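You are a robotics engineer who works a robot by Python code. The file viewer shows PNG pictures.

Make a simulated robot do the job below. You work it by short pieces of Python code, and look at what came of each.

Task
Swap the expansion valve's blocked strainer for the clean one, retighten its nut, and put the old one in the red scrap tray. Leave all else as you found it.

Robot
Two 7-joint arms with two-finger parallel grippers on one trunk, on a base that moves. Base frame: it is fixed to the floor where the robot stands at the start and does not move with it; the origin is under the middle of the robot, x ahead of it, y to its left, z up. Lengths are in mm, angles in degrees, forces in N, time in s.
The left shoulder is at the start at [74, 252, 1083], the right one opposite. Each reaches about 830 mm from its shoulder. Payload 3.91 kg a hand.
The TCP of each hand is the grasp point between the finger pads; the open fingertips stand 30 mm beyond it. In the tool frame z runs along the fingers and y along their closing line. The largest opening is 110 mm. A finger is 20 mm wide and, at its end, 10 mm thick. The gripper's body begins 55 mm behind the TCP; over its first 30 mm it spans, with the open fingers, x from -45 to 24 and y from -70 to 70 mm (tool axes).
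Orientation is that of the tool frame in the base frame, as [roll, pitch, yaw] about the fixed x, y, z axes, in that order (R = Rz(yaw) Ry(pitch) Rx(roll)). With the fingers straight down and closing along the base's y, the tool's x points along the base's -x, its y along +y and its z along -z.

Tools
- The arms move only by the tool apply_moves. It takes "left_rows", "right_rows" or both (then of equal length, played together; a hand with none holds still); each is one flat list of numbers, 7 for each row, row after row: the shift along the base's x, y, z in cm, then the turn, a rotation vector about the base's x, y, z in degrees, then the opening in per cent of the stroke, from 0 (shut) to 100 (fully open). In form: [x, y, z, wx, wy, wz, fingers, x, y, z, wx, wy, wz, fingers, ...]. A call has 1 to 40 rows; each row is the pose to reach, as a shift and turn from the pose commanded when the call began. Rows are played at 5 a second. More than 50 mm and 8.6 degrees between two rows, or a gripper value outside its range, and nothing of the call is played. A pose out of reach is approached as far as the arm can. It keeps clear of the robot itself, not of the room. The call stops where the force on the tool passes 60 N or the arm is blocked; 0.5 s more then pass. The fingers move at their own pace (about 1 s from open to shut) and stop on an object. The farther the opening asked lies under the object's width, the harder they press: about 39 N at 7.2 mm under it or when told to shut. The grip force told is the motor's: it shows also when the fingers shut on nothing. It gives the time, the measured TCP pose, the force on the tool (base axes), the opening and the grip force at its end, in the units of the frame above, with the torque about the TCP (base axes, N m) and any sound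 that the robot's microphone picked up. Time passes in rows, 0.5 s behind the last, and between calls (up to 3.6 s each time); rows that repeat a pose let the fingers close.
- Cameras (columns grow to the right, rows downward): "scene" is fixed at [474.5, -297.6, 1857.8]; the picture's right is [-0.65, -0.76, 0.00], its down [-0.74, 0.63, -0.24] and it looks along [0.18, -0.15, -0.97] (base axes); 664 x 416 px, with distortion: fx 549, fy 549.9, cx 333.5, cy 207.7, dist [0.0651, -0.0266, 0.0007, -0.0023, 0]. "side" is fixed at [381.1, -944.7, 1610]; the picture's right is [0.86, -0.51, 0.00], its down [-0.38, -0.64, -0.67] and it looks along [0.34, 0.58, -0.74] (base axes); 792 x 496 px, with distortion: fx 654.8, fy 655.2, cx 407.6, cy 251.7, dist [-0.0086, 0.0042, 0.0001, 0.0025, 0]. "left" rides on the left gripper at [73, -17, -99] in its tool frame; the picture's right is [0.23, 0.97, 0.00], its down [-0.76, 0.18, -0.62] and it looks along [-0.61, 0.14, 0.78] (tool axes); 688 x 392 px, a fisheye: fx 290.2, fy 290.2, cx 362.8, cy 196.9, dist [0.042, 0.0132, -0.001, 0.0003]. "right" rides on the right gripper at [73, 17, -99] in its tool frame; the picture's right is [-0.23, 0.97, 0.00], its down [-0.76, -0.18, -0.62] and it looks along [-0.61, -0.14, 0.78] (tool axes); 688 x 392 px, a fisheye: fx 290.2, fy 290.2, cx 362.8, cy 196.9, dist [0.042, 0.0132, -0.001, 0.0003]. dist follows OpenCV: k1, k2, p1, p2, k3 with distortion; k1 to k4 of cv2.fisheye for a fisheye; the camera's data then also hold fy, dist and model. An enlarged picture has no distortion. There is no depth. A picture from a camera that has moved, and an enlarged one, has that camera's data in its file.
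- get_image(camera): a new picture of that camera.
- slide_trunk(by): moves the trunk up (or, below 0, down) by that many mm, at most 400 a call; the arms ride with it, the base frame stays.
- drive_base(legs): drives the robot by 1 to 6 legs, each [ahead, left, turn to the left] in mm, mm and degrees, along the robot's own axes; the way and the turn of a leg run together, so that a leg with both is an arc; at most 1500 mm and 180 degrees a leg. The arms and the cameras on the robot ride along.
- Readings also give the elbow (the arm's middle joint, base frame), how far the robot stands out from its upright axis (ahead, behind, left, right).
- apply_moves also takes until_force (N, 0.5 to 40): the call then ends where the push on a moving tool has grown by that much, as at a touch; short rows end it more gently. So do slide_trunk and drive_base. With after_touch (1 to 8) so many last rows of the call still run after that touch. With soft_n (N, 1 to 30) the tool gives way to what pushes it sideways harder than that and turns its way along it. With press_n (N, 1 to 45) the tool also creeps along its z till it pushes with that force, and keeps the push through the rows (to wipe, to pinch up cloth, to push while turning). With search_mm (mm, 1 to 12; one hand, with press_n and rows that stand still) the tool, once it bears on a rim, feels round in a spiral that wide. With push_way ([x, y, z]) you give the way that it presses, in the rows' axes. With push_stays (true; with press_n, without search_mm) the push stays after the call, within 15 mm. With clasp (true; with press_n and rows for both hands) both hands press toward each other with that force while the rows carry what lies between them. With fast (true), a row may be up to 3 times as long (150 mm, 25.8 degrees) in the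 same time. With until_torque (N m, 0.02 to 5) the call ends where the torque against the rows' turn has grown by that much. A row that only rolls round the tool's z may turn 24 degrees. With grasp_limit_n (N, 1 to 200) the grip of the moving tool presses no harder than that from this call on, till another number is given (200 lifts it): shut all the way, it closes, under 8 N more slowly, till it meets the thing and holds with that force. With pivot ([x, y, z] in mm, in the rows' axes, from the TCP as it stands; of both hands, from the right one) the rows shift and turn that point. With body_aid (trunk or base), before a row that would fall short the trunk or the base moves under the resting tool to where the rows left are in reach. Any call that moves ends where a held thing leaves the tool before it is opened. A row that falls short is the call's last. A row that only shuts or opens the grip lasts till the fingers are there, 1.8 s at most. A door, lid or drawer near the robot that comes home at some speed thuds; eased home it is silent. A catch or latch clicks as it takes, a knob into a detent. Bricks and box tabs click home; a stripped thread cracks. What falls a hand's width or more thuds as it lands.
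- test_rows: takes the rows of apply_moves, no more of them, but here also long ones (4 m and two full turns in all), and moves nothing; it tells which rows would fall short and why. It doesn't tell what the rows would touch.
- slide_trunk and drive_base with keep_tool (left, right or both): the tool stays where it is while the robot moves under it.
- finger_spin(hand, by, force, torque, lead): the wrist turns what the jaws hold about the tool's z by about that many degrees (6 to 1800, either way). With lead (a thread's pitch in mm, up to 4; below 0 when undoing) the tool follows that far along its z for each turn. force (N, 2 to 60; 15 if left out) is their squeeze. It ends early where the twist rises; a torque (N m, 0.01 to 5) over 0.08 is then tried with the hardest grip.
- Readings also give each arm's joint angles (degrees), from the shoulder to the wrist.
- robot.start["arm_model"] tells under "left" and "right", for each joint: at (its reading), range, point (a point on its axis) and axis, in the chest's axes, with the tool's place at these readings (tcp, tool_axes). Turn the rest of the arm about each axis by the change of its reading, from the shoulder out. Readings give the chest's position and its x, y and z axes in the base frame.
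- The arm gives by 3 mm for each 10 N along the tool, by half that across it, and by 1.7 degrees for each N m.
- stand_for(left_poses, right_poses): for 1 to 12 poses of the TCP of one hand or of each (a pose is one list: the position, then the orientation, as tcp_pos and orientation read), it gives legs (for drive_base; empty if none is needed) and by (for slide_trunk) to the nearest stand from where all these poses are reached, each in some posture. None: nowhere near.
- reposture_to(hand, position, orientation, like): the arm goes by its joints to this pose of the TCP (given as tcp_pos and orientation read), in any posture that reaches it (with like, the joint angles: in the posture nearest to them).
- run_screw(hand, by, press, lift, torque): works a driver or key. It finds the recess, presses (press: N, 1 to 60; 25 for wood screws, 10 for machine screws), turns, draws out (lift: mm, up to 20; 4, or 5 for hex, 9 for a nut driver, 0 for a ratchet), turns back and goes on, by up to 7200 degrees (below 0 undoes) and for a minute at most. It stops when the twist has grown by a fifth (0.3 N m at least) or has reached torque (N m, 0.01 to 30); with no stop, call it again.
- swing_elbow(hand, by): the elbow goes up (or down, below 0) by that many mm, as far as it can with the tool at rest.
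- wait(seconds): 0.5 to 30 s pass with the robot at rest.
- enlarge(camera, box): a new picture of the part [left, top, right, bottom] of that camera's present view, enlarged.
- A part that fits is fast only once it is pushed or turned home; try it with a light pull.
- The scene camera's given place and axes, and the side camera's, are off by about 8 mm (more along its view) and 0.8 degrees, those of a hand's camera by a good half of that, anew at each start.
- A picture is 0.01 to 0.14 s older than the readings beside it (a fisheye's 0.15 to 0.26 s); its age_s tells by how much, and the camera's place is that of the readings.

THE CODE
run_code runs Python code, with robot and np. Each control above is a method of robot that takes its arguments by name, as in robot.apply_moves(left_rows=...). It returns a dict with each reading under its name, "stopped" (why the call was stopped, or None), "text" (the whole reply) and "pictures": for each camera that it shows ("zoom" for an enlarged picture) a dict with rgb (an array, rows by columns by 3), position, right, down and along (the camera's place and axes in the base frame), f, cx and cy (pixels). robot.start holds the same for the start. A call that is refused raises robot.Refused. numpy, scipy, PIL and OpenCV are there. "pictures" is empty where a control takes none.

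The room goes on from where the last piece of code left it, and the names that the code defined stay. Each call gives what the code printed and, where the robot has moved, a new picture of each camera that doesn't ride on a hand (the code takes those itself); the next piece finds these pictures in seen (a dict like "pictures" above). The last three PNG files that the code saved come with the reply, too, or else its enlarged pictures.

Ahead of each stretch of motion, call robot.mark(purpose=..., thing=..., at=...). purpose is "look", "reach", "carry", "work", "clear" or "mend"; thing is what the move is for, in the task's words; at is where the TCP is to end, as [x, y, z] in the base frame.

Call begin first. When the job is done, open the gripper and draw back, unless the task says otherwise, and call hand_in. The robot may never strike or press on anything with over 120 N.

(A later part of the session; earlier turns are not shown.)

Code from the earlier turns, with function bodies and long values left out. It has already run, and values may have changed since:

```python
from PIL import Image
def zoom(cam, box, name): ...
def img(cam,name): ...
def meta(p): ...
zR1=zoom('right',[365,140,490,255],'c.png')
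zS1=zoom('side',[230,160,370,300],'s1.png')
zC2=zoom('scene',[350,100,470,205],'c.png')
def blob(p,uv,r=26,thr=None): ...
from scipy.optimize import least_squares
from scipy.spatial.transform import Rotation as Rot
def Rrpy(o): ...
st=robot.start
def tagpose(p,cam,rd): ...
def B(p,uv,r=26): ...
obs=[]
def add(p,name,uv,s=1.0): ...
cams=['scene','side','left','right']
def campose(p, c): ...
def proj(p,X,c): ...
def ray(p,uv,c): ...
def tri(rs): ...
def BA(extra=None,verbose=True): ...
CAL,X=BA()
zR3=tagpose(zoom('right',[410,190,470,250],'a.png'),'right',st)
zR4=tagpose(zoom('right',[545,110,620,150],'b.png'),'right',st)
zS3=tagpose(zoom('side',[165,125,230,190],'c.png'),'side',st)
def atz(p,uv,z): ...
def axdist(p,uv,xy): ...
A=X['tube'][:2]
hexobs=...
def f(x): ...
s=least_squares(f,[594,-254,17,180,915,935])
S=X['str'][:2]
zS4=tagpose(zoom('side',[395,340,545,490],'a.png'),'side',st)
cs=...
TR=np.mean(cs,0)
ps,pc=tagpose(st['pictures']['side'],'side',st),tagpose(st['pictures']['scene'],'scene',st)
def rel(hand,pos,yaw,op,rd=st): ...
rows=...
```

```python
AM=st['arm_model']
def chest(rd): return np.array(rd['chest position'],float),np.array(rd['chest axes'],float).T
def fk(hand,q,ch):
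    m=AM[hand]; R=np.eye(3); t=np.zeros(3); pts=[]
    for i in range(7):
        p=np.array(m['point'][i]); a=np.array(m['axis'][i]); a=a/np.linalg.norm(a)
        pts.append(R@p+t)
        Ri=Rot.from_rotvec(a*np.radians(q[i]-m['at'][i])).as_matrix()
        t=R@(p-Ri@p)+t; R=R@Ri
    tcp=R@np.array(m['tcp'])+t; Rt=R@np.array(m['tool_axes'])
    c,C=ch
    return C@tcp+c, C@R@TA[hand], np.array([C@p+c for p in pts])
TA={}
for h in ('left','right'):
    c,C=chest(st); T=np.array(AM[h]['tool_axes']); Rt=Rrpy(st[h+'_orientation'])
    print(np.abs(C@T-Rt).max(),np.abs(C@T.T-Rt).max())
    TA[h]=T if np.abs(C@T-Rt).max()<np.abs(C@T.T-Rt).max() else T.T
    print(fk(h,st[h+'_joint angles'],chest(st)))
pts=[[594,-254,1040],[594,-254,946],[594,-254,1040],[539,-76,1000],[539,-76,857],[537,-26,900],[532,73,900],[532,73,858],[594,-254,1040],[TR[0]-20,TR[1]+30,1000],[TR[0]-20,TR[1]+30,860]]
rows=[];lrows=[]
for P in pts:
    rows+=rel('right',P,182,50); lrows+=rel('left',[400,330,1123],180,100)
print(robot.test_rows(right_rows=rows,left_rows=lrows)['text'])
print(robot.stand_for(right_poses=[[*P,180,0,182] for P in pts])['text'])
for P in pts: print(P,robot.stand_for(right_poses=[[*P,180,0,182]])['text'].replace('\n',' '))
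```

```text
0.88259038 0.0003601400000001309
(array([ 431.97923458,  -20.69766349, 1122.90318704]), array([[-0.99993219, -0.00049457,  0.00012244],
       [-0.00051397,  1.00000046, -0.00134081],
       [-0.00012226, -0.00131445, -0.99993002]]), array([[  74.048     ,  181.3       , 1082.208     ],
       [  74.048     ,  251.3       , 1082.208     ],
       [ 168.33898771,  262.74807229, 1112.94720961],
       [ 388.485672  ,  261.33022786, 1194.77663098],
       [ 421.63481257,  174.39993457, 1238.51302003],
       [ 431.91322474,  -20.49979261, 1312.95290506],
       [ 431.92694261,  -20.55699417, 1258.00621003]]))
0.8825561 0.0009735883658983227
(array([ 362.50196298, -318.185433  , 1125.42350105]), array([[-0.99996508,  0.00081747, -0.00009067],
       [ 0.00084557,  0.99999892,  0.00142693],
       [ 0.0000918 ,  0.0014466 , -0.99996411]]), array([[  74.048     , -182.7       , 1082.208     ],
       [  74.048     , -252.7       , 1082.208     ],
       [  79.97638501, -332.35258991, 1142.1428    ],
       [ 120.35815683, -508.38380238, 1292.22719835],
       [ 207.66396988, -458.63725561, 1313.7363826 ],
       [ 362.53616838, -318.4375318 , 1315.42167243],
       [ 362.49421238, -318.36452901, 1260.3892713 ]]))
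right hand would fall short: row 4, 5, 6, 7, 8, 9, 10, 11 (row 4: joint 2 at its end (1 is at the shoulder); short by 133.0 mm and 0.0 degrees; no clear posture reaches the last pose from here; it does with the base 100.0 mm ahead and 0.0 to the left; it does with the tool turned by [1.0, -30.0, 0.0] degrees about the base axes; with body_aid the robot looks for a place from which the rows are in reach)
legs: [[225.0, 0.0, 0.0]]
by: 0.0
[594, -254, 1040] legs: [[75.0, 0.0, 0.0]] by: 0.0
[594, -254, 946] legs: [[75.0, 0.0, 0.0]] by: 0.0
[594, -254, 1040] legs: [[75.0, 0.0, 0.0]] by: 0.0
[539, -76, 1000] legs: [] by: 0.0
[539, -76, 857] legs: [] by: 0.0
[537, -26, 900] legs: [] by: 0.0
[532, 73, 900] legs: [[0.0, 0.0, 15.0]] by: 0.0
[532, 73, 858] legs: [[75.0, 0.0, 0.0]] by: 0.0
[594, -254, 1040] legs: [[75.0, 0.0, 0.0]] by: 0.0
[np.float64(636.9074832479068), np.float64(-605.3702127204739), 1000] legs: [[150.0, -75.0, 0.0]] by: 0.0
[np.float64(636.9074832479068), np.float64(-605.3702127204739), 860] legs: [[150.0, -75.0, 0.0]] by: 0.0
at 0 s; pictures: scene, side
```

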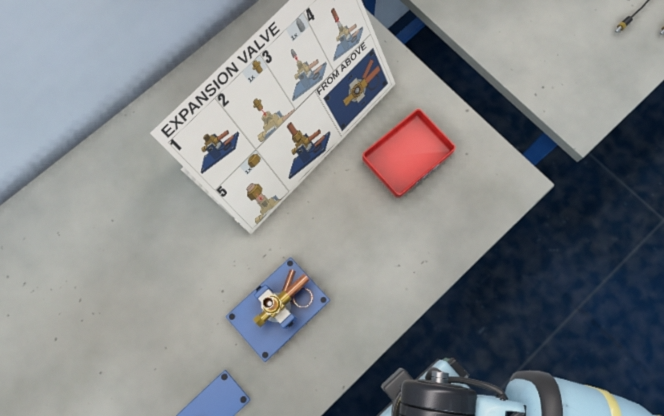

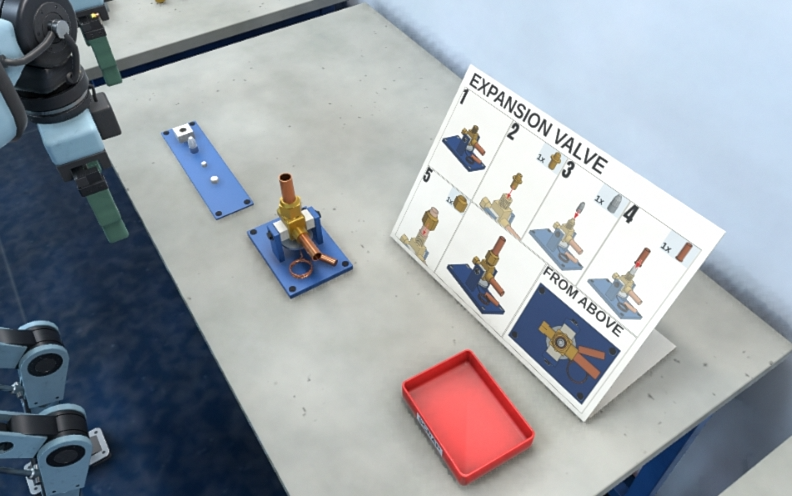

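```python
zS7=tagpose(zoom('side',[0,280,300,496],'a.png'),'side',st)
zR5=tagpose(zoom('right',[120,0,680,170],'b.png'),'right',st)
def aty(p,uv,y):
    o,d=ray(p,uv,CAL[p['cam']]); return o+d*(y-o[1])/d[1]
for uv in [(42,355),(66,345),(55,445),(88,435),(106,450)]:
    print(uv,[aty(ps,uv,y).round() for y in (-120,-60,0,100)])
def tr(dr,rp=None,lp=None):
    kw={}
    sh=np.array([dr[0],dr[1],0])
    if rp: kw['right_rows']=sum([rel('right',np.array(P[:3])-sh,P[3] if len(P)>3 else 182,50) for P in rp],[])
    if lp: kw['left_rows']=sum([rel('left',np.array(P[:3])-sh,P[3] if len(P)>3 else 182,50) for P in lp],[])
    return robot.test_rows(**kw)['text']
for dr in [(125,0),(150,0),(175,0),(200,0),(175,-50),(200,-75),(225,-75)]:
    print(dr,tr(dr,pts,[[400+dr[0],330+dr[1],1123]]*len(pts))[:230])
    print('   L',tr(dr,[[400+dr[0],-480+dr[1],1123]]*2,[[594,-254,1030,122],[594,-254,946,122]])[:230])
```

```text
(42, 355) [array([ 171., -120.,  679.]), array([156., -60., 612.]), array([140.,   0., 545.]), array([115., 100., 433.])]
(66, 345) [array([ 209., -120.,  679.]), array([197., -60., 612.]), array([185.,  -0., 545.]), array([164., 100., 433.])]
(55, 445) [array([  96., -120.,  427.]), array([ 75., -60., 342.]), array([ 54.,  -0., 256.]), array([ 20., 100., 113.])]
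(88, 435) [array([ 151., -120.,  411.]), array([135., -60., 324.]), array([118.,   0., 237.]), array([ 90., 100.,  93.])]
(106, 450) [array([ 160., -120.,  335.]), array([144., -60., 242.]), array([129.,   0., 150.]), array([102., 100.,  -4.])]
(125, 0) right hand would fall short: row 4, 5, 6, 7, 8, 9 (row 4: joint 2 at its end (1 is at the shoulder); short by 40.0 mm and 0.0 degrees; another posture of the arm reaches the last pose; with body_aid the robot looks for a place fro
   L left hand would fall short: row 1, 2 (row 1: the arm would meet the robot's body; short by 142.0 mm and 32.0 degrees; no clear posture reaches the last pose from here; it does with the base 0.0 mm ahead and -100.0 to the left; wit
(150, 0) right hand would fall short: row 4, 5, 6, 7, 8, 9 (row 4: joint 2 at its end (1 is at the shoulder); short by 33.0 mm and 0.0 degrees; another posture of the arm reaches the last pose; with body_aid the robot looks for a place fro
   L left hand would fall short: row 1, 2 (row 1: the arm would meet the robot's body; short by 138.0 mm and 32.0 degrees; no clear posture reaches the last pose from here; it does with the base 0.0 mm ahead and -100.0 to the left; it 
(175, 0) right hand would fall short: row 4, 5, 6, 7, 8, 9 (row 4: joint 2 at its end (1 is at the shoulder); short by 30.0 mm and 0.0 degrees; another posture of the arm reaches the last pose; with body_aid the robot looks for a place fro
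   L left hand would fall short: row 1, 2 (row 1: the arm would meet the robot's body; short by 135.0 mm and 31.0 degrees; no clear posture reaches the last pose from here; it does with the base 0.0 mm ahead and -100.0 to the left; it 
(200, 0) right hand would fall short: row 4, 5, 6, 7, 8, 9 (row 4: joint 2 at its end (1 is at the shoulder); short by 29.0 mm and 0.0 degrees; another posture of the arm reaches the last pose; with body_aid the robot looks for a place fro
   L left hand would fall short: row 1, 2 (row 1: the arm would meet the robot's body; short by 134.0 mm and 31.0 degrees; no clear posture reaches the last pose from here; it does with the base 0.0 mm ahead and -100.0 to the left; it 
(175, -50) right hand would fall short: row 4, 5, 6, 7, 8, 9 (row 4: joint 2 at its end (1 is at the shoulder); short by 87.0 mm and 0.0 degrees; another posture of the arm reaches the last pose; with body_aid the robot looks for a place fro
   L left hand would fall short: row 1, 2 (row 1: the arm would meet the robot's body; short by 84.0 mm and 24.0 degrees; no clear posture reaches the last pose from here; it does with the base -71.0 mm ahead and -71.0 to the left; it 
(200, -75) right hand would fall short: row 4, 5, 6, 7, 8, 9 (row 4: joint 2 at its end (1 is at the shoulder); short by 110.0 mm and 0.0 degrees; another posture of the arm reaches the last pose; with body_aid the robot looks for a place fr
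   L left hand would fall short: row 1, 2 (row 1: the arm would meet the robot's body; short by 53.0 mm and 16.0 degrees; the last pose is in reach with the trunk moved by 50.0 mm; with body_aid the robot looks for a place from which t
(225, -75) right hand would fall short: row 4, 5, 6, 7, 8, 9 (row 4: joint 2 at its end (1 is at the shoulder); short by 110.0 mm and 1.0 degrees; another posture of the arm reaches the last pose; with body_aid the robot looks for a place fr
   L left hand would fall short: row 1, 2 (row 1: the arm would meet the robot's body; short by 53.0 mm and 16.0 degrees; the last pose is in reach with the trunk moved by 50.0 mm; with body_aid the robot looks for a place from which t
at 0 s; pictures: scene, side, a.png, b.png
```

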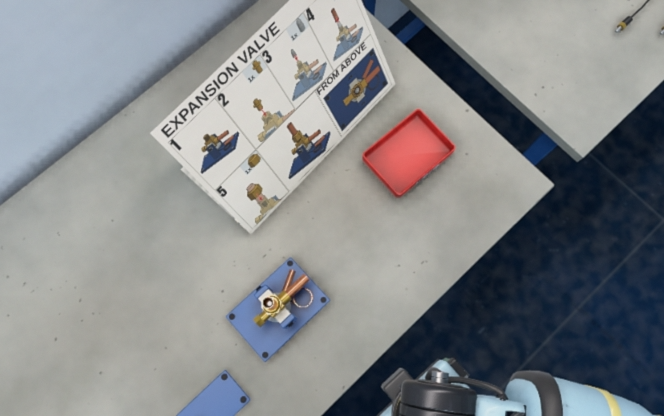

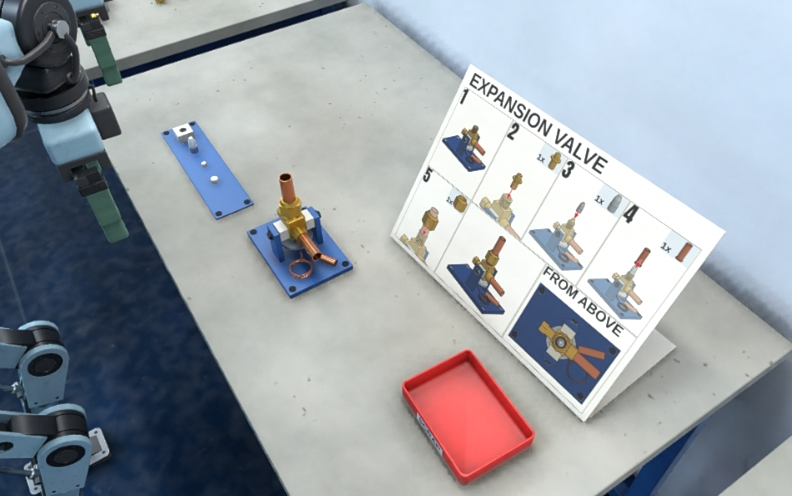

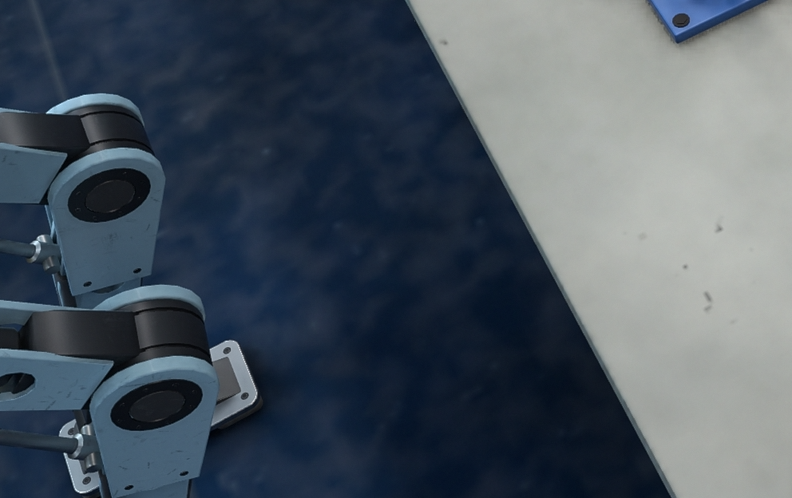

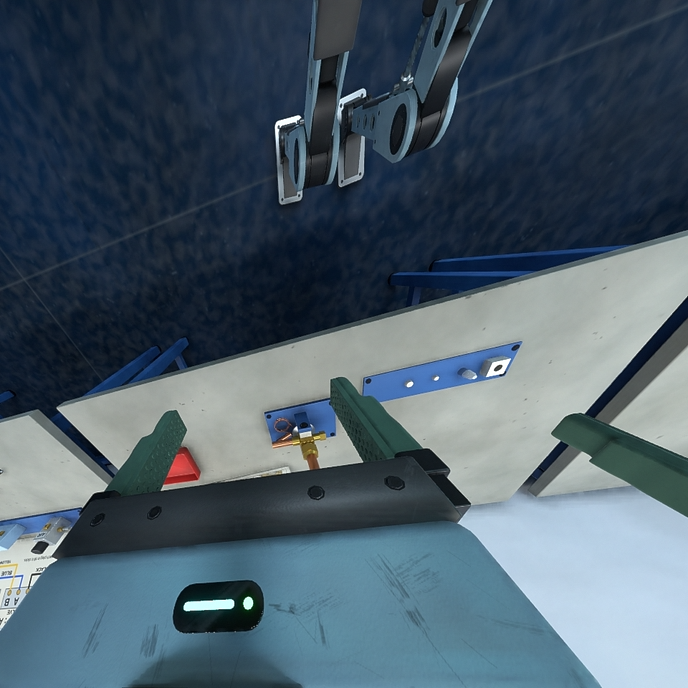

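```python
def tr2(dr,rp,lp=None):
    Rz=Rot.from_euler('z',-dr[2],degrees=True).as_matrix(); sh=np.array([dr[0],dr[1],0])
    kw={'right_rows':sum([rel('right',Rz@(np.array(P[:3])-sh),(P[3] if len(P)>3 else 182)-dr[2],50) for P in rp],[])}
    if lp: kw['left_rows']=rel('left',lp,180,100)*len(rp)
    return robot.test_rows(**kw)['text']
pts=[[594,-254,1040],[594,-254,946],[594,-254,1040],[539,-76,960],[539,-76,857],[537,-26,900],[532,73,920],[532,83,850],[532,83,920],[594,-254,1040],[TR[0]-10,TR[1]+20,950],[TR[0]-10,TR[1]+20,855]]
import time
t=time.time()
for dr in [(150,0,20),(120,-40,25),(100,-80,30),(100,-40,30),(120,-60,30),(100,-100,35),(80,-110,40),(60,-130,45)]:
    Rz=Rot.from_euler('z',dr[2],degrees=True).as_matrix()
    print(dr,'sh',(Rz@[74,-252,0]+[dr[0],dr[1],0]).round(),'Lh',(Rz@[431,-20,0]+[dr[0],dr[1],0]).round())
    print('  ',tr2(dr,pts,[400,330,1123])[:150]); print('  ',tr2(dr,pts)[:150])
print(time.time()-t)
```

```text
(150, 0, 20) sh [ 306. -211.    0.] Lh [562. 129.   0.]
   right hand would fall short: row 7, 8, 9, 10 (row 7: joint 2 at its end (1 is at the shoulder); short by 41.0 mm and 0.0 degrees; another posture of t
   right hand would fall short: row 7, 8, 9, 10 (row 7: joint 2 at its end (1 is at the shoulder); short by 41.0 mm and 0.0 degrees; another posture of t
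(120, -40, 25) sh [ 294. -237.    0.] Lh [519. 124.   0.]
   right hand would fall short: row 7, 8, 9 (row 7: joint 2 at its end (1 is at the shoulder); short by 36.0 mm and 0.0 degrees; another posture of the a
   right hand would fall short: row 7, 8, 9, 10 (row 7: the arm would meet the other arm; short by 53.0 mm and 0.0 degrees; another posture of the arm re
(100, -80, 30) sh [ 290. -261.    0.] Lh [483. 118.   0.]
   right hand would fall short: row 7, 8, 9 (row 7: joint 2 at its end (1 is at the shoulder); short by 30.0 mm and 0.0 degrees; another posture of the a
   right hand would fall short: row 7, 8, 9, 10 (row 7: the arm would meet the other arm; short by 51.0 mm and 0.0 degrees; another posture of the arm re
(100, -40, 30) sh [ 290. -221.    0.] Lh [483. 158.   0.]
   every row is in reach
   right hand would fall short: row 7, 8, 9 (row 7: the arm would meet the other arm; short by 13.0 mm and 0.0 degrees; another posture of the arm reache
(120, -60, 30) sh [ 310. -241.    0.] Lh [503. 138.   0.]
   right hand would fall short: row 7, 8, 9 (row 7: joint 2 at its end (1 is at the shoulder); short by 17.0 mm and 0.0 degrees; another posture of the a
   right hand would fall short: row 7, 8, 9, 10 (row 7: the arm would meet the other arm; short by 38.0 mm and 0.0 degrees; another posture of the arm re
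(100, -100, 35) sh [ 305. -264.    0.] Lh [465. 131.   0.]
   right hand would fall short: row 7, 8, 9 (row 7: joint 2 at its end (1 is at the shoulder); short by 8.0 mm and 0.0 degrees; another posture of the ar
   right hand would fall short: row 7, 8, 9 (row 7: the arm would meet the other arm; short by 27.0 mm and 0.0 degrees; another posture of the arm reache
(80, -110, 40) sh [ 299. -255.    0.] Lh [423. 152.   0.]
   every row is in reach
   every row is in reach
(60, -130, 45) sh [ 291. -256.    0.] Lh [379. 161.   0.]
   every row is in reach
   every row is in reach
4.3927247524261475
at 0 s; pictures: scene, side
```

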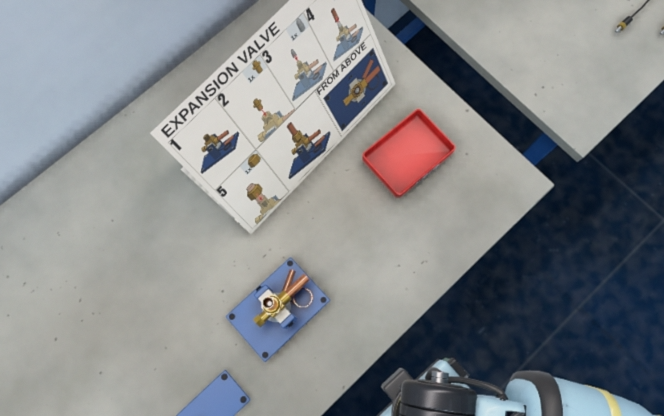

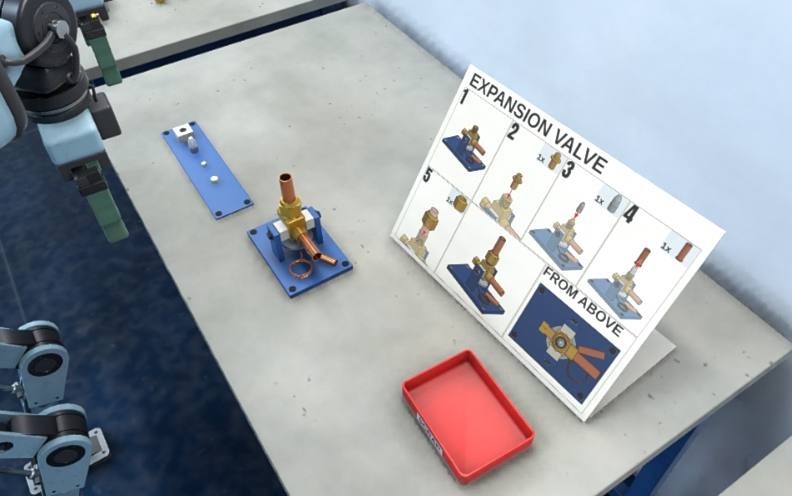

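```python
from scipy.optimize import minimize
rng=np.array(AM['right']['range'])
def margin(P,yaw,dr,q0=None):
    Rz=Rot.from_euler('z',dr[2],degrees=True).as_matrix(); c,C=chest(st); ch=(Rz@c+[dr[0],dr[1],0],Rz@C)
    Rd=Rrpy([180,0,yaw])
    def con(x):
        t,R,_=fk('right',x[:7],ch); return np.r_[(t-P)/10,Rot.from_matrix(R@Rd.T).as_rotvec(degrees=True)]
    q=np.array(st['right_joint angles'] if q0 is None else q0)
    s=least_squares(lambda x:np.r_[con(x),0.02*(x-q)],q); 
    r=minimize(lambda x:-x[7],np.r_[s.x,0],constraints=[{'type':'eq','fun':con},{'type':'ineq','fun':lambda x:np.r_[x[:7]-rng[:,0]-x[7],rng[:,1]-x[:7]-x[7]]}],method='SLSQP',options={'maxiter':40,'ftol':1e-3})
    return r.x.round(),fk('right',r.x[:7],ch)[2][3].round(),round(np.abs(con(r.x)).max(),2)
for dr in [(80,-110,40),(80,-80,40),(70,-80,40),(60,-100,45)]:
    print(dr)
    for P in [[594,-254,1030],[594,-254,946],[539,-76,857],[532,73,920],[532,73,856],[TR[0]-10,TR[1]+20,920],[TR[0]-10,TR[1]+20,858]]:
        print('  ',np.round(P),*margin(np.array(P),182,dr))
```

```text
(80, -110, 40)
   [ 594 -254 1030] [ 56. 133. -22. 130. 126. -73.  55.  14.] [ 410. -491. 1293.] 0.0
   [ 594 -254  946] [ 46. 132. -29. 135. 116. -56.  59.   9.] [ 442. -470. 1295.] 0.0
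   [539 -76 857] [-13. 133.  27. 135.  96. -52. 107.   9.] [ 591. -316. 1234.] 0.0
   [532  73 920] [-55. 141.  90. 113.  94. -91. 112.   6.] [ 631. -219. 1102.] 0.0
   [532  73 856] [-60. 141.  85. 113.  87. -85. 112.   6.] [ 631. -218. 1073.] 0.0
   [ 647. -615.  920.] [123. 128. -85.  88.  89. -96.  -2.  19.] [ 341. -587. 1079.] 0.0
   [ 647. -615.  858.] [ 62. 127. -88.  88. 134. -49. -17.  20.] [ 414. -532. 1232.] 0.0
(80, -80, 40)
   [ 594 -254 1030] [ 63. 133. -29. 130. 124. -76.  51.  14.] [ 392. -480. 1279.] 0.0
   [ 594 -254  946] [ 49. 136. -37. 135. 118. -54.  51.   9.] [ 419. -444. 1305.] 0.0
   [539 -76 857] [-10. 125.  24. 138.  92. -56. 105.   6.] [ 587. -329. 1216.] 0.0
   [532  73 920] [-55. 136.  90. 118.  94. -91. 113.  11.] [ 633. -219. 1102.] 0.0
   [532  73 856] [-56. 137.  80. 118.  88. -82. 113.  10.] [ 633. -215. 1092.] 0.0
   [ 647. -615.  920.] [122. 127. -85.  82.  89. -95.  -7.  20.] [ 345. -557. 1083.] 0.0
   [ 647. -615.  858.] [ 65. 125. -91.  82. 136. -52. -22.  22.] [ 413. -509. 1219.] 0.0
(70, -80, 40)
   [ 594 -254 1030] [ 62. 131. -28. 128. 123. -77.  51.  16.] [ 391. -481. 1273.] 0.0
   [ 594 -254  946] [ 48. 135. -36. 133. 118. -55.  51.  11.] [ 416. -444. 1302.] 0.0
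   [539 -76 857] [-10. 125.  24. 137.  93. -56. 103.   7.] [ 576. -331. 1217.] 0.0
   [532  73 920] [-55. 136.  90. 117.  94. -91. 111.  11.] [ 623. -222. 1102.] 0.0
   [532  73 856] [-55. 136.  79. 117.  89. -81. 111.  11.] [ 623. -218. 1093.] 0.0
   [ 647. -615.  920.] [119. 126. -85.  80.  91. -94.  -8.  21.] [ 345. -555. 1091.] 0.0
   [ 647. -615.  858.] [ 64. 124. -90.  80. 137. -53. -22.  23.] [ 412. -506. 1216.] 0.0
(60, -100, 45)
   [ 594 -254 1030] [ 70. 131. -35. 128. 122. -80.  53.  16.] [ 398. -489. 1259.] 0.0
   [ 594 -254  946] [ 53. 136. -43. 133. 118. -55.  51.  11.] [ 417. -446. 1300.] 0.0
   [539 -76 857] [ -6. 119.  20. 137.  92. -59. 104.   7.] [ 582. -339. 1202.] 0.0
   [532  73 920] [-50. 131.  84. 117.  96. -88. 111.  16.] [ 623. -222. 1117.] 0.0
   [532  73 856] [-51. 132.  74. 117.  90. -78. 111.  15.] [ 624. -215. 1108.] 0.0
   [ 647. -615.  920.] [ 76. 132. -89.  80. 128. -65. -18.  15.] [ 378. -516. 1224.] 0.0
   [ 647. -615.  858.] [ 64. 126. -97.  80. 143. -50. -26.  21.] [ 425. -497. 1226.] 0.0
at 0 s; pictures: none, as the robot has not moved
```

```python
dr=(40,-95,44)
t=tr2(dr,pts); print(t)
def show(r,h='right'):
    print('t',r.get('clock'),'stop',r['stopped'],'| pos',r[h+'_tcp_pos'],'ori',r[h+'_orientation'],'F',r[h+'_wrist_force'],'M',r[h+'_moment'],'w',r[h+'_grip_width'],'ff',r[h+'_finger_force'],'q',r[h+'_joint angles'])
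if t.startswith('every'):
    th=np.radians(dr[2]); V=np.array([[np.sin(th),-(1-np.cos(th))],[1-np.cos(th),np.sin(th)]])/th
    leg=np.linalg.solve(V,dr[:2]); print(leg)
    endp=Rot.from_euler('z',dr[2],degrees=True).apply(st['right_tcp_pos'])+[dr[0],dr[1],0]
    robot.mark(purpose='reach',thing="the expansion valve's nut",at=endp.tolist())
    rd=robot.drive_base(legs=[[float(leg[0]),float(leg[1]),dr[2]]])
    print(rd['text'])
```

```text
every row is in reach
[   1.53722371 -105.64358449]
clock: 2.6
left_tcp_pos: [361.8, 195.0, 1122.9]
left_orientation: [180.0, 0.0, -135.3]
left_wrist_force: [0.4, 0.4, 0.2]
left_moment: [0.01, 0.0, 0.01]
left_grip_width: 110.0
left_finger_force: 0.0
left_joint angles: [139.0, 6.6, -71.1, 87.2, -71.9, 110.8, -93.0]
left_elbow: [131.4, 364.1, 1195.5]
right_tcp_pos: [520.8, -65.3, 1125.9]
right_orientation: [179.9, 0.0, -135.3]
right_wrist_force: [-0.2, 0.6, -0.1]
right_moment: [0.02, -0.01, -0.01]
right_grip_width: 109.8
right_finger_force: 0.2
right_joint angles: [25.3, 127.2, 32.5, 119.0, 133.8, -90.4, 42.2]
right_elbow: [481.1, -370.3, 1294.6]
trunk travel left (down, up): [-346.0, 168.0]
robot x, y, heading: [43.1, -93.9, 44.7]
stands out: [483.0, 307.0, 330.0, 588.0]
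chest position: [81.7, -55.3, 1093.3]
chest axes: [[0.6092, 0.6034, -0.5146], [-0.7038, 0.7104, -0.0003], [0.3654, 0.3624, 0.8574]]
at 3 s; pictures: scene, side
```

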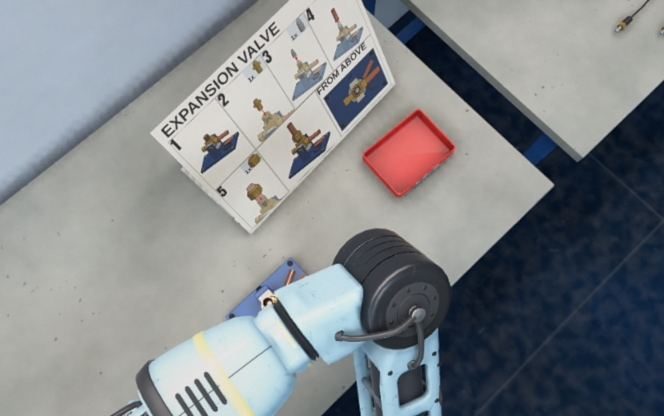

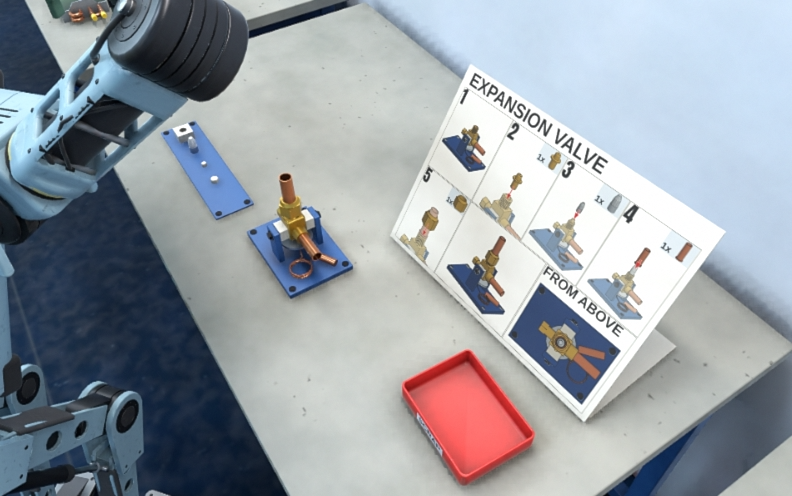

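```python
def fishproj(p,P,c):
    o,R=campose(p,c); q=(np.asarray(P,float).reshape(-1,3)-o)@R
    r=np.hypot(q[:,0],q[:,1]); th=np.arctan2(r,q[:,2]); k=p['dist']
    td=th*(1+k[0]*th**2+k[1]*th**4+k[2]*th**6+k[3]*th**8)
    return np.stack([p['cx']+p['f']*td*q[:,0]/r,p['cy']+p['f']*td*q[:,1]/r],-1)
def look(cam,P,half,name,mm=True):
    r=robot.get_image(camera=cam); p=r['pictures'][cam]
    uv=fishproj(p,P,CAL[cam])[0] if cam in('left','right') else proj(p,P,CAL[cam])
    h=half*p['f']/np.linalg.norm(np.array(P)-p['position']) if mm else half
    H,W=p['rgb'].shape[:2]
    box=[int(max(0,uv[0]-h)),int(max(0,uv[1]-h)),int(min(W,uv[0]+h)),int(min(H,uv[1]+h))]
    z=zoom(cam,box,name); return tagpose(z,cam,rd)
R1=img('right','a.png')
zR6=look('right',[535,23,826],150,'b.png')
zR7=look('right',[594,-254,860],100,'c.png')
zL3=look('left',[535,23,826],150,'l3.png')
Image.fromarray(R1['rgb']).save('a.png');Image.fromarray(zR6['rgb']).save('b.png');Image.fromarray(zR7['rgb']).save('c.png')
for p in (zR6,zR7,zL3):
    for n in X:
        uv=proj(p,X[n],CAL[p['cam']])
        if (uv>5).all() and (uv<683).all(): print(n,uv.round(1),blob(p,uv) if n[0] in 'PV' else '')
    print()
```

```text
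P1 [101.1 192.4] (np.float64(104.1), np.float64(193.72), 583)
P2 [538.2 477. ] (np.float64(530.5), np.float64(485.22), 1297)
P3 [470.2 551.8] (np.float64(483.97), np.float64(547.17), 1001)
P4 [ 51.4 305. ] (np.float64(54.08), np.float64(305.66), 449)
hole [469.9 502.9] 
pegB [227.6 349.6] 
pegS [312.5 401.6] 
str [402.1 468.7] 

V1 [244.3  74.9] (np.float64(251.4), np.float64(76.38), 1250)
V2 [658.5 328.4] (np.float64(662.39), np.float64(329.22), 790)
V3 [593.2 544. ] (np.float64(596.64), np.float64(543.87), 483)
V4 [233.2 356.5] None
tube [166.1 409.4] 

P2 [632.9 494.8] None
P3 [581.4 539.1] (np.float64(587.86), np.float64(542.28), 148)
P4 [127.9  77.8] (np.float64(139.7), np.float64(85.84), 577)
hole [560.1 485.2] 
pegB [327.8 227.7] 
pegS [420.1 325.4] 
str [478.3 416.2]
at 3 s; pictures: a.png, b.png, c.png
```

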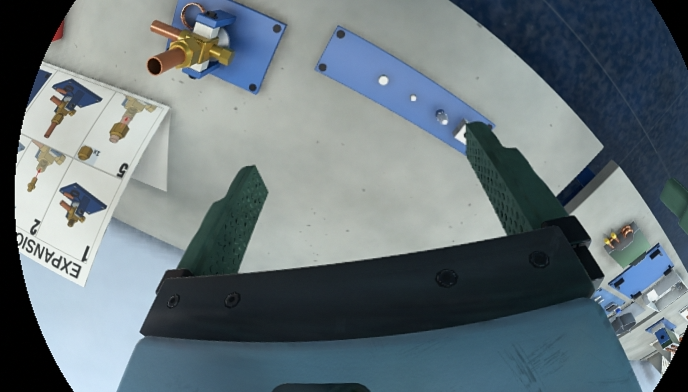

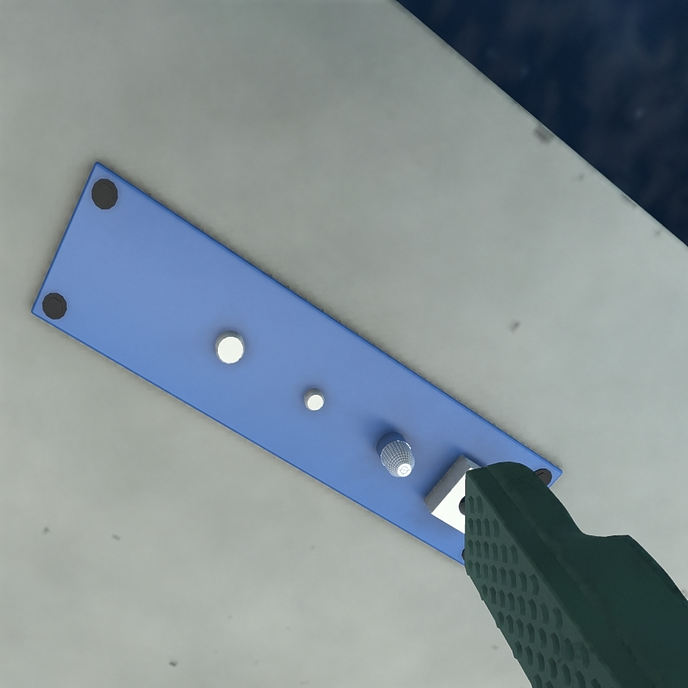

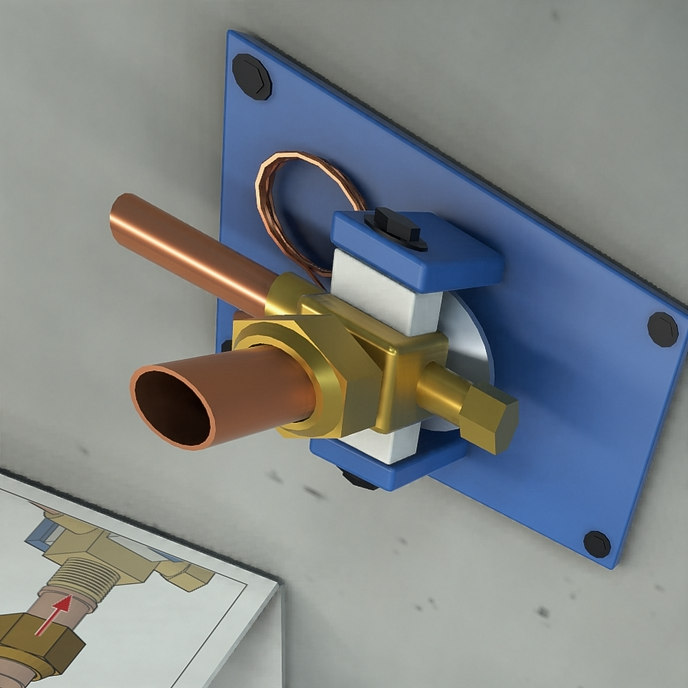

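```python
for n,uv in [('P1',(104.1,193.7)),('P4',(54.1,305.7)),('pegB',(230,350)),('pegS',(315,401.5)),('str',(404,469.5))]: add(zR6,n,uv)
for n,uv in [('V1',(251.4,76.4)),('V2',(662.4,329.2)),('V3',(596.6,543.9)),('tube',(172.5,407.5))]: add(zR7,n,uv)
add(zL3,'P4',(139.7,85.84)); add(zL3,'P3',(587.86,542.28),2)
zF1=tagpose(zoom('right',[170,155,290,285],'a.png'),'right',rd)
zF2=tagpose(zoom('right',[455,112,580,240],'b.png'),'right',rd)
Image.fromarray(zL3['rgb']).save('c.png')
```

```text
at 3 s; pictures: a.png, b.png, c.png
```

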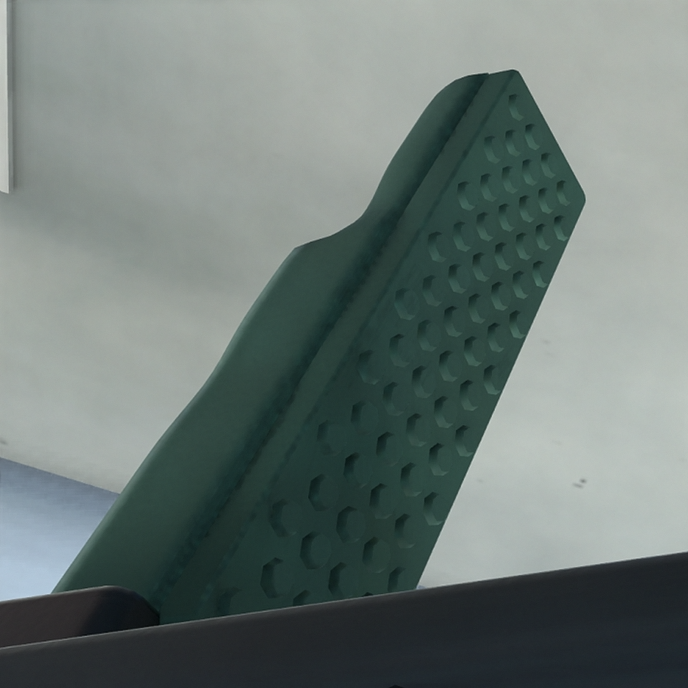

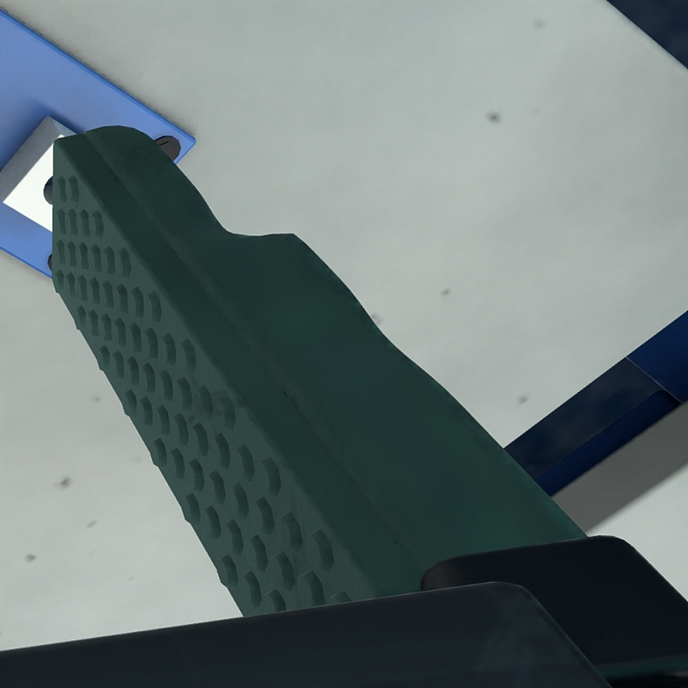

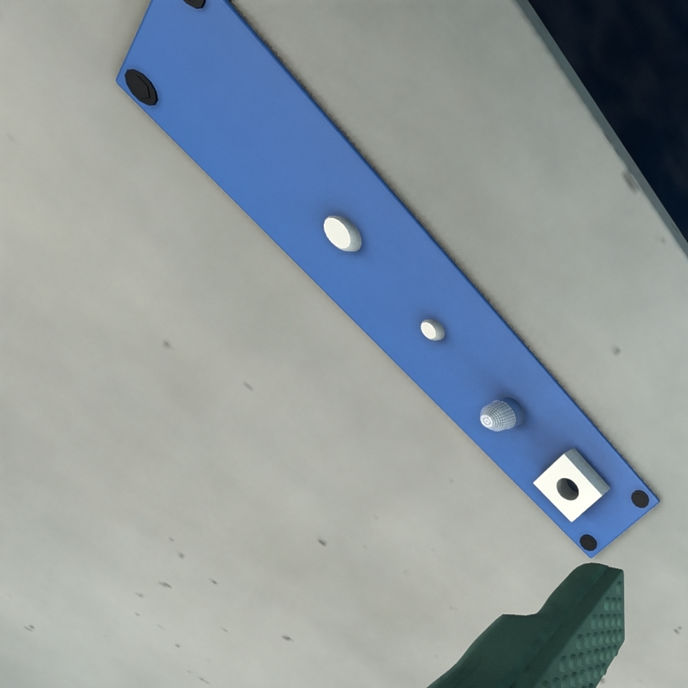

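```python
for n,uv in [('P2',B(zL3,(640,498))),('pegB',(338,233.5)),('pegS',(429,329.5)),('str',(486.5,421)),('hole',(567.5,489))]: add(zL3,n,uv)
# nominal camera in tool
Rs=[];ts=[]
for p in (zR1,zR6):
    o,R=campose(p,np.zeros(6)); Rs.append(p['Rt'].T@R); ts.append(p['Rt'].T@(o-p['tcp']))
print(np.round(Rs,4),np.round(ts,1))
RCT=Rot.from_matrix(Rs).mean().as_matrix(); TCT=np.array([73.,17.,-99.])
def intool(p):
    q=dict(p); q['position']=TCT; q['right'],q['down'],q['along']=RCT.T; return q
fobs=[(zF1,(516,68),(1,-54.9)),(zF1,(586,198),(-1,-54.9)),(zF2,(53,139),(1,54.9)),(zF2,(53,284),(-1,54.9))]
for p,uv,(sx,y) in fobs:
    o,d=ray(intool(p),uv,CAL['right']); print(proj(intool(p),[10*sx,y,30],CAL['right']).round(1),uv,(o+d*(30-o[2])/d[2]).round(1))
def shot(p): return (p['cam'],tuple(np.round(p['position'],1)))
SH={}
def BA(verbose=True):
    global CAL,X,SH,FP
    names=sorted({o[1] for o in obs})
    shots=sorted({shot(o[0]) for o in obs if o[0]['cam'] in('left','right')})
    X0=[X[nm] if nm in X else tri([ray(p,uv,CAL[p['cam']]) for p,n,uv,s in obs if n==nm]) for nm in names]
    x0=np.concatenate([np.concatenate([CAL[c] for c in cams]),np.ravel(X0),np.zeros(6*len(shots)),[10,30]])
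    k0=24+3*len(names)
    def un(x): return {c:x[6*i:6*i+6] for i,c in enumerate(cams)},{n:x[24+3*i:27+3*i] for i,n in enumerate(names)},{s:x[k0+6*i:k0+6*i+6] for i,s in enumerate(shots)},x[-2:]
    def f(x):
        C,XX,S,fp=un(x); r=[]
        for p,n,uv,s in obs: r+=list((proj(p,XX[n],C[p['cam']]+S.get(shot(p),0))-uv)/s)
        for p,uv,(sx,y) in fobs: r+=list((proj(intool(p),[fp[0]*sx,y,fp[1]],C['right'])-uv)/(p['f']*0.25/150))
        r+=[(fp[0]-10)/1,(fp[1]-30)/1.0]
        for c in cams:
            k=1 if c in('scene','side') else .55
            r+=list(C[c]/(k*np.array([5,5,8,.5,.5,.5])))
        for s in shots: r+=list(S[s]/np.array([.5,.5,.5,.05,.05,.05]))
        for g in (['V1','V2','V3','V4'],['P1','P2','P3','P4']):
            z=np.array([XX[n][2] for n in g]); r+=list((z-z.mean())/0.1)
        return np.array(r)
    s=least_squares(f,x0)
    CAL,X,SH,FP=un(s.x); cov=np.linalg.inv(s.jac.T@s.jac); Cs,Xs,_,_=un(np.sqrt(np.diag(cov)))
    if verbose:
        n=2*len(obs)
        print('rms',np.sqrt(np.mean(s.fun[:n]**2)).round(2),'max',np.abs(s.fun[:n]).max().round(2),'finger',s.fun[n:n+2*len(fobs)].round(1),FP.round(2))
        for c in cams: print(c,CAL[c].round(2),Cs[c].round(2))
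        for n in names: print(n,X[n].round(1),Xs[n].round(1))
        for k in shots: print(k[0],np.array(k[1]),SH[k].round(2))
        print('plate centre',np.mean([X[n] for n in ('V1','V2','V3','V4')],0).round(1))
BA()
```

```text
[[[-0.2257 -0.7623 -0.6066]
  [ 0.9742 -0.1773 -0.1397]
  [-0.001  -0.6225  0.7827]]

 [[-0.2269 -0.7617 -0.6069]
  [ 0.9739 -0.176  -0.1431]
  [ 0.0022 -0.6235  0.7818]]] [[ 73.6  18.  -98.1]
 [ 74.   15.6 -99.3]]
[535.4  50.3] (516, 68) [  8.3 -58.2  30. ]
[606.8 185.6] (586, 198) [-11.2 -58.3  30. ]
[ 62.6 121.3] (53, 139) [ 8.  53.8 30. ]
[ 60.5 269.5] (53, 284) [-11.9  54.   30. ]
rms 0.24 max 0.64 finger [ 0.1 -0.3  0.3  0.5  0.4  0.2 -0.5 -0.4] [ 9.66 29.52]
scene [-2.68  0.85  5.12 -0.05 -0.37  0.09] [3.26 3.39 3.6  0.21 0.2  0.18]
side [-0.09  5.35  4.63 -0.31  0.12 -0.07] [2.75 2.07 4.   0.12 0.17 0.15]
left [ 0.79 -1.26 -2.49  0.16  0.04  0.1 ] [1.13 1.3  1.12 0.16 0.14 0.1 ]
right [ 1.44 -1.82  1.04  0.26  0.23 -0.67] [0.34 0.64 0.78 0.11 0.11 0.08]
P1 [ 510.9 -106.8  823.5] [0.9 0.6 1.6]
P2 [500.  154.7 823.5] [1.  1.1 1.6]
P3 [552.  157.2 823.5] [1.1 1.2 1.6]
P4 [ 562.9 -104.6  823.5] [1.  0.7 1.6]
V1 [ 550.  -325.1  829.6] [1.  0.8 1.5]
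V2 [ 544.1 -183.4  829.6] [1.  0.6 1.5]
V3 [ 635.9 -179.6  829.6] [1.2 0.7 1.5]
V4 [ 641.9 -321.2  829.6] [1.3 1.  1.5]
hole [527.4 125.4 839.3] [1.  1.1 1.7]
pegB [534.  -24.4 828.9] [1.  0.7 1.6]
pegS [531.7  25.4 828.9] [1.  0.8 1.7]
str [529.5  75.4 853.3] [1.  0.9 1.6]
tube [ 592.4 -252.3  978.9] [1.  0.7 1.3]
left [ 321.1  131.7 1221.2] [-0.48 -0.02 -0.19  0.   -0.04 -0.01]
left [ 359.   -37.7 1221.6] [ 0.51 -0.03  0.16  0.    0.04  0.01]
right [ 289.2 -300.5 1225.1] [-0.39 -0.15 -0.1   0.01 -0.02 -0.02]
right [ 457.3 -106.4 1225.2] [ 0.18  0.11 -0.02 -0.    0.02  0.  ]
plate centre [ 592.9 -252.3  829.6]
at 3 s; pictures: none, as the robot has not moved
```

```python
from scipy.spatial.transform import Slerp
CMD={'p':np.array([521.0,-66.2,1126.1]),'R':Rrpy([180,0,-135.3]),'w':110.}
def sync(r=None):
    r=r or rd; CMD['p']=np.array(r['right_tcp_pos'],float); CMD['R']=Rrpy(r['right_orientation'])
def plan(wps,yaw=None,w=None,vmax=40,rad=30,R=None,wspan=(0,1),rspan=(0,1),nmin=2,acc=2):
    P=[CMD['p']]+[np.array(q,float) for q in wps]
    path=[P[0]]
    for i in range(1,len(P)-1):
        a,b,c=P[i-1],P[i],P[i+1]; la,lc=np.linalg.norm(a-b),np.linalg.norm(c-b)
        ra=min(rad,la*(1 if i==1 else .5)); rc=min(rad,lc*(1 if i==len(P)-2 else .5))
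        p0=b+(a-b)/la*ra; p2=b+(c-b)/lc*rc
        path+=[(1-t)**2*p0+2*t*(1-t)*b+t*t*p2 for t in np.linspace(0,1,12)]
    path=np.array(path+[P[-1]]); s=np.r_[0,np.cumsum(np.linalg.norm(np.diff(path,axis=0),axis=1)+1e-9)]
    Rd=R if R is not None else (CMD['R'] if yaw is None else Rrpy([180,0,yaw]))
    rv=Rot.from_matrix(Rd@CMD['R'].T).as_rotvec(degrees=True); w=CMD['w'] if w is None else w
    n=nmin
    while True:
        k=np.arange(n); v=np.minimum(1,np.minimum(k+.7,n-1-k+.5)/acc); u=np.cumsum(v)/v.sum()
        ur=np.clip((u-rspan[0])/(rspan[1]-rspan[0]),0,1)
        if s[-1]*v.max()/v.sum()<=vmax and np.linalg.norm(rv)*np.diff(np.r_[0,ur]).max()<=8.3: break
        n+=1
    uw=np.clip((u-wspan[0])/(wspan[1]-wspan[0]),0,1); rows=[]
    for a,b,c in zip(u,ur,uw):
        p=np.array([np.interp(a*s[-1],s,path[:,j]) for j in range(3)])
        rows+=[*((p-P[0])/10),*(rv*b),min(100,(CMD['w']+(w-CMD['w'])*c)/1.1)]
    return [float(x) for x in rows],P[-1],Rd,w
def go(wps,yaw=None,w=None,hold=0,opts=None,**kw):
    global rd
    rows,p,R,w=plan(wps,yaw,w,**kw); rows+=rows[-7:]*hold
    t=robot.test_rows(right_rows=rows)['text']
    if not t.startswith('every'): raise RuntimeError(t)
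    rd=robot.apply_moves(right_rows=rows,**(opts or {})); CMD.update(p=p,R=R,w=w)
    if rd['stopped']: sync()
    show(rd); extra(rd); print('   cmd',CMD['p'].round(1),'rows',len(rows)//7); return rd
def extra(r):
    for l in r['text'].split('\n'):
        if not l.startswith(('clock','left_','right_tcp','right_ori','right_wrist_force:','right_moment','right_grip','right_finger','right_joint','right_elbow','trunk travel','robot x','stands out','chest')): print('   >',l)
def grip(w,n=1,**o):
    global rd
    rd=robot.apply_moves(right_rows=[0,0,0,0,0,0,w/1.1]*n,**o); CMD['w']=w; show(rd); extra(rd); return rd
AX=np.array([592.7,-252.3])
robot.mark(purpose='reach',thing="the expansion valve's nut",at=[*AX,943])
go([[*AX,1075],[*AX,1015]],yaw=182.3,w=46,rad=45)
R1=img('right','a.png')
zR8=look('right',[*AX,880],100,'b.png')
zR9=look('right',[*AX,985],42,'c.png')
for p in (zR8,zR9):
    for n in X:
        uv=proj(p,X[n],CAL[p['cam']])
        if (uv>5).all() and (uv<683).all(): print(n,uv.round(1),blob(p,uv) if n[0] in 'PV' else '')
    print()
```

```text
t 4.9 stop None | pos [594.8, -251.0, 1014.3] ori [179.8, -0.3, -177.7] F [0.3, 0.1, 1.5] M [0.0, 0.01, 0.01] w 47.6 ff 0.0 q [78.4, 119.9, -38.7, 125.3, 113.6, -88.6, 56.7]
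   > right joints allow a turn about the tool's z of: [130.0, -230.0]
   cmd [ 592.7 -252.3 1015. ] rows 9
V1 [131.7 228.5] (np.float64(134.24), np.float64(232.68), 847)
V2 [525.7 124.5] (np.float64(524.74), np.float64(132.04), 1013)
V3 [540.8 389.4] (np.float64(538.53), np.float64(393.95), 514)
V4 [217.6 457.8] (np.float64(217.51), np.float64(459.26), 431)
tube [341.6 498.8] 

V3 [671.9 159. ] (np.float64(668.22), np.float64(165.71), 1307)
V4 [145.9 270.2] (np.float64(145.95), np.float64(273.12), 1192)
tube [347.7 337. ]
at 5 s; pictures: scene, side, a.png, b.png, c.png
```

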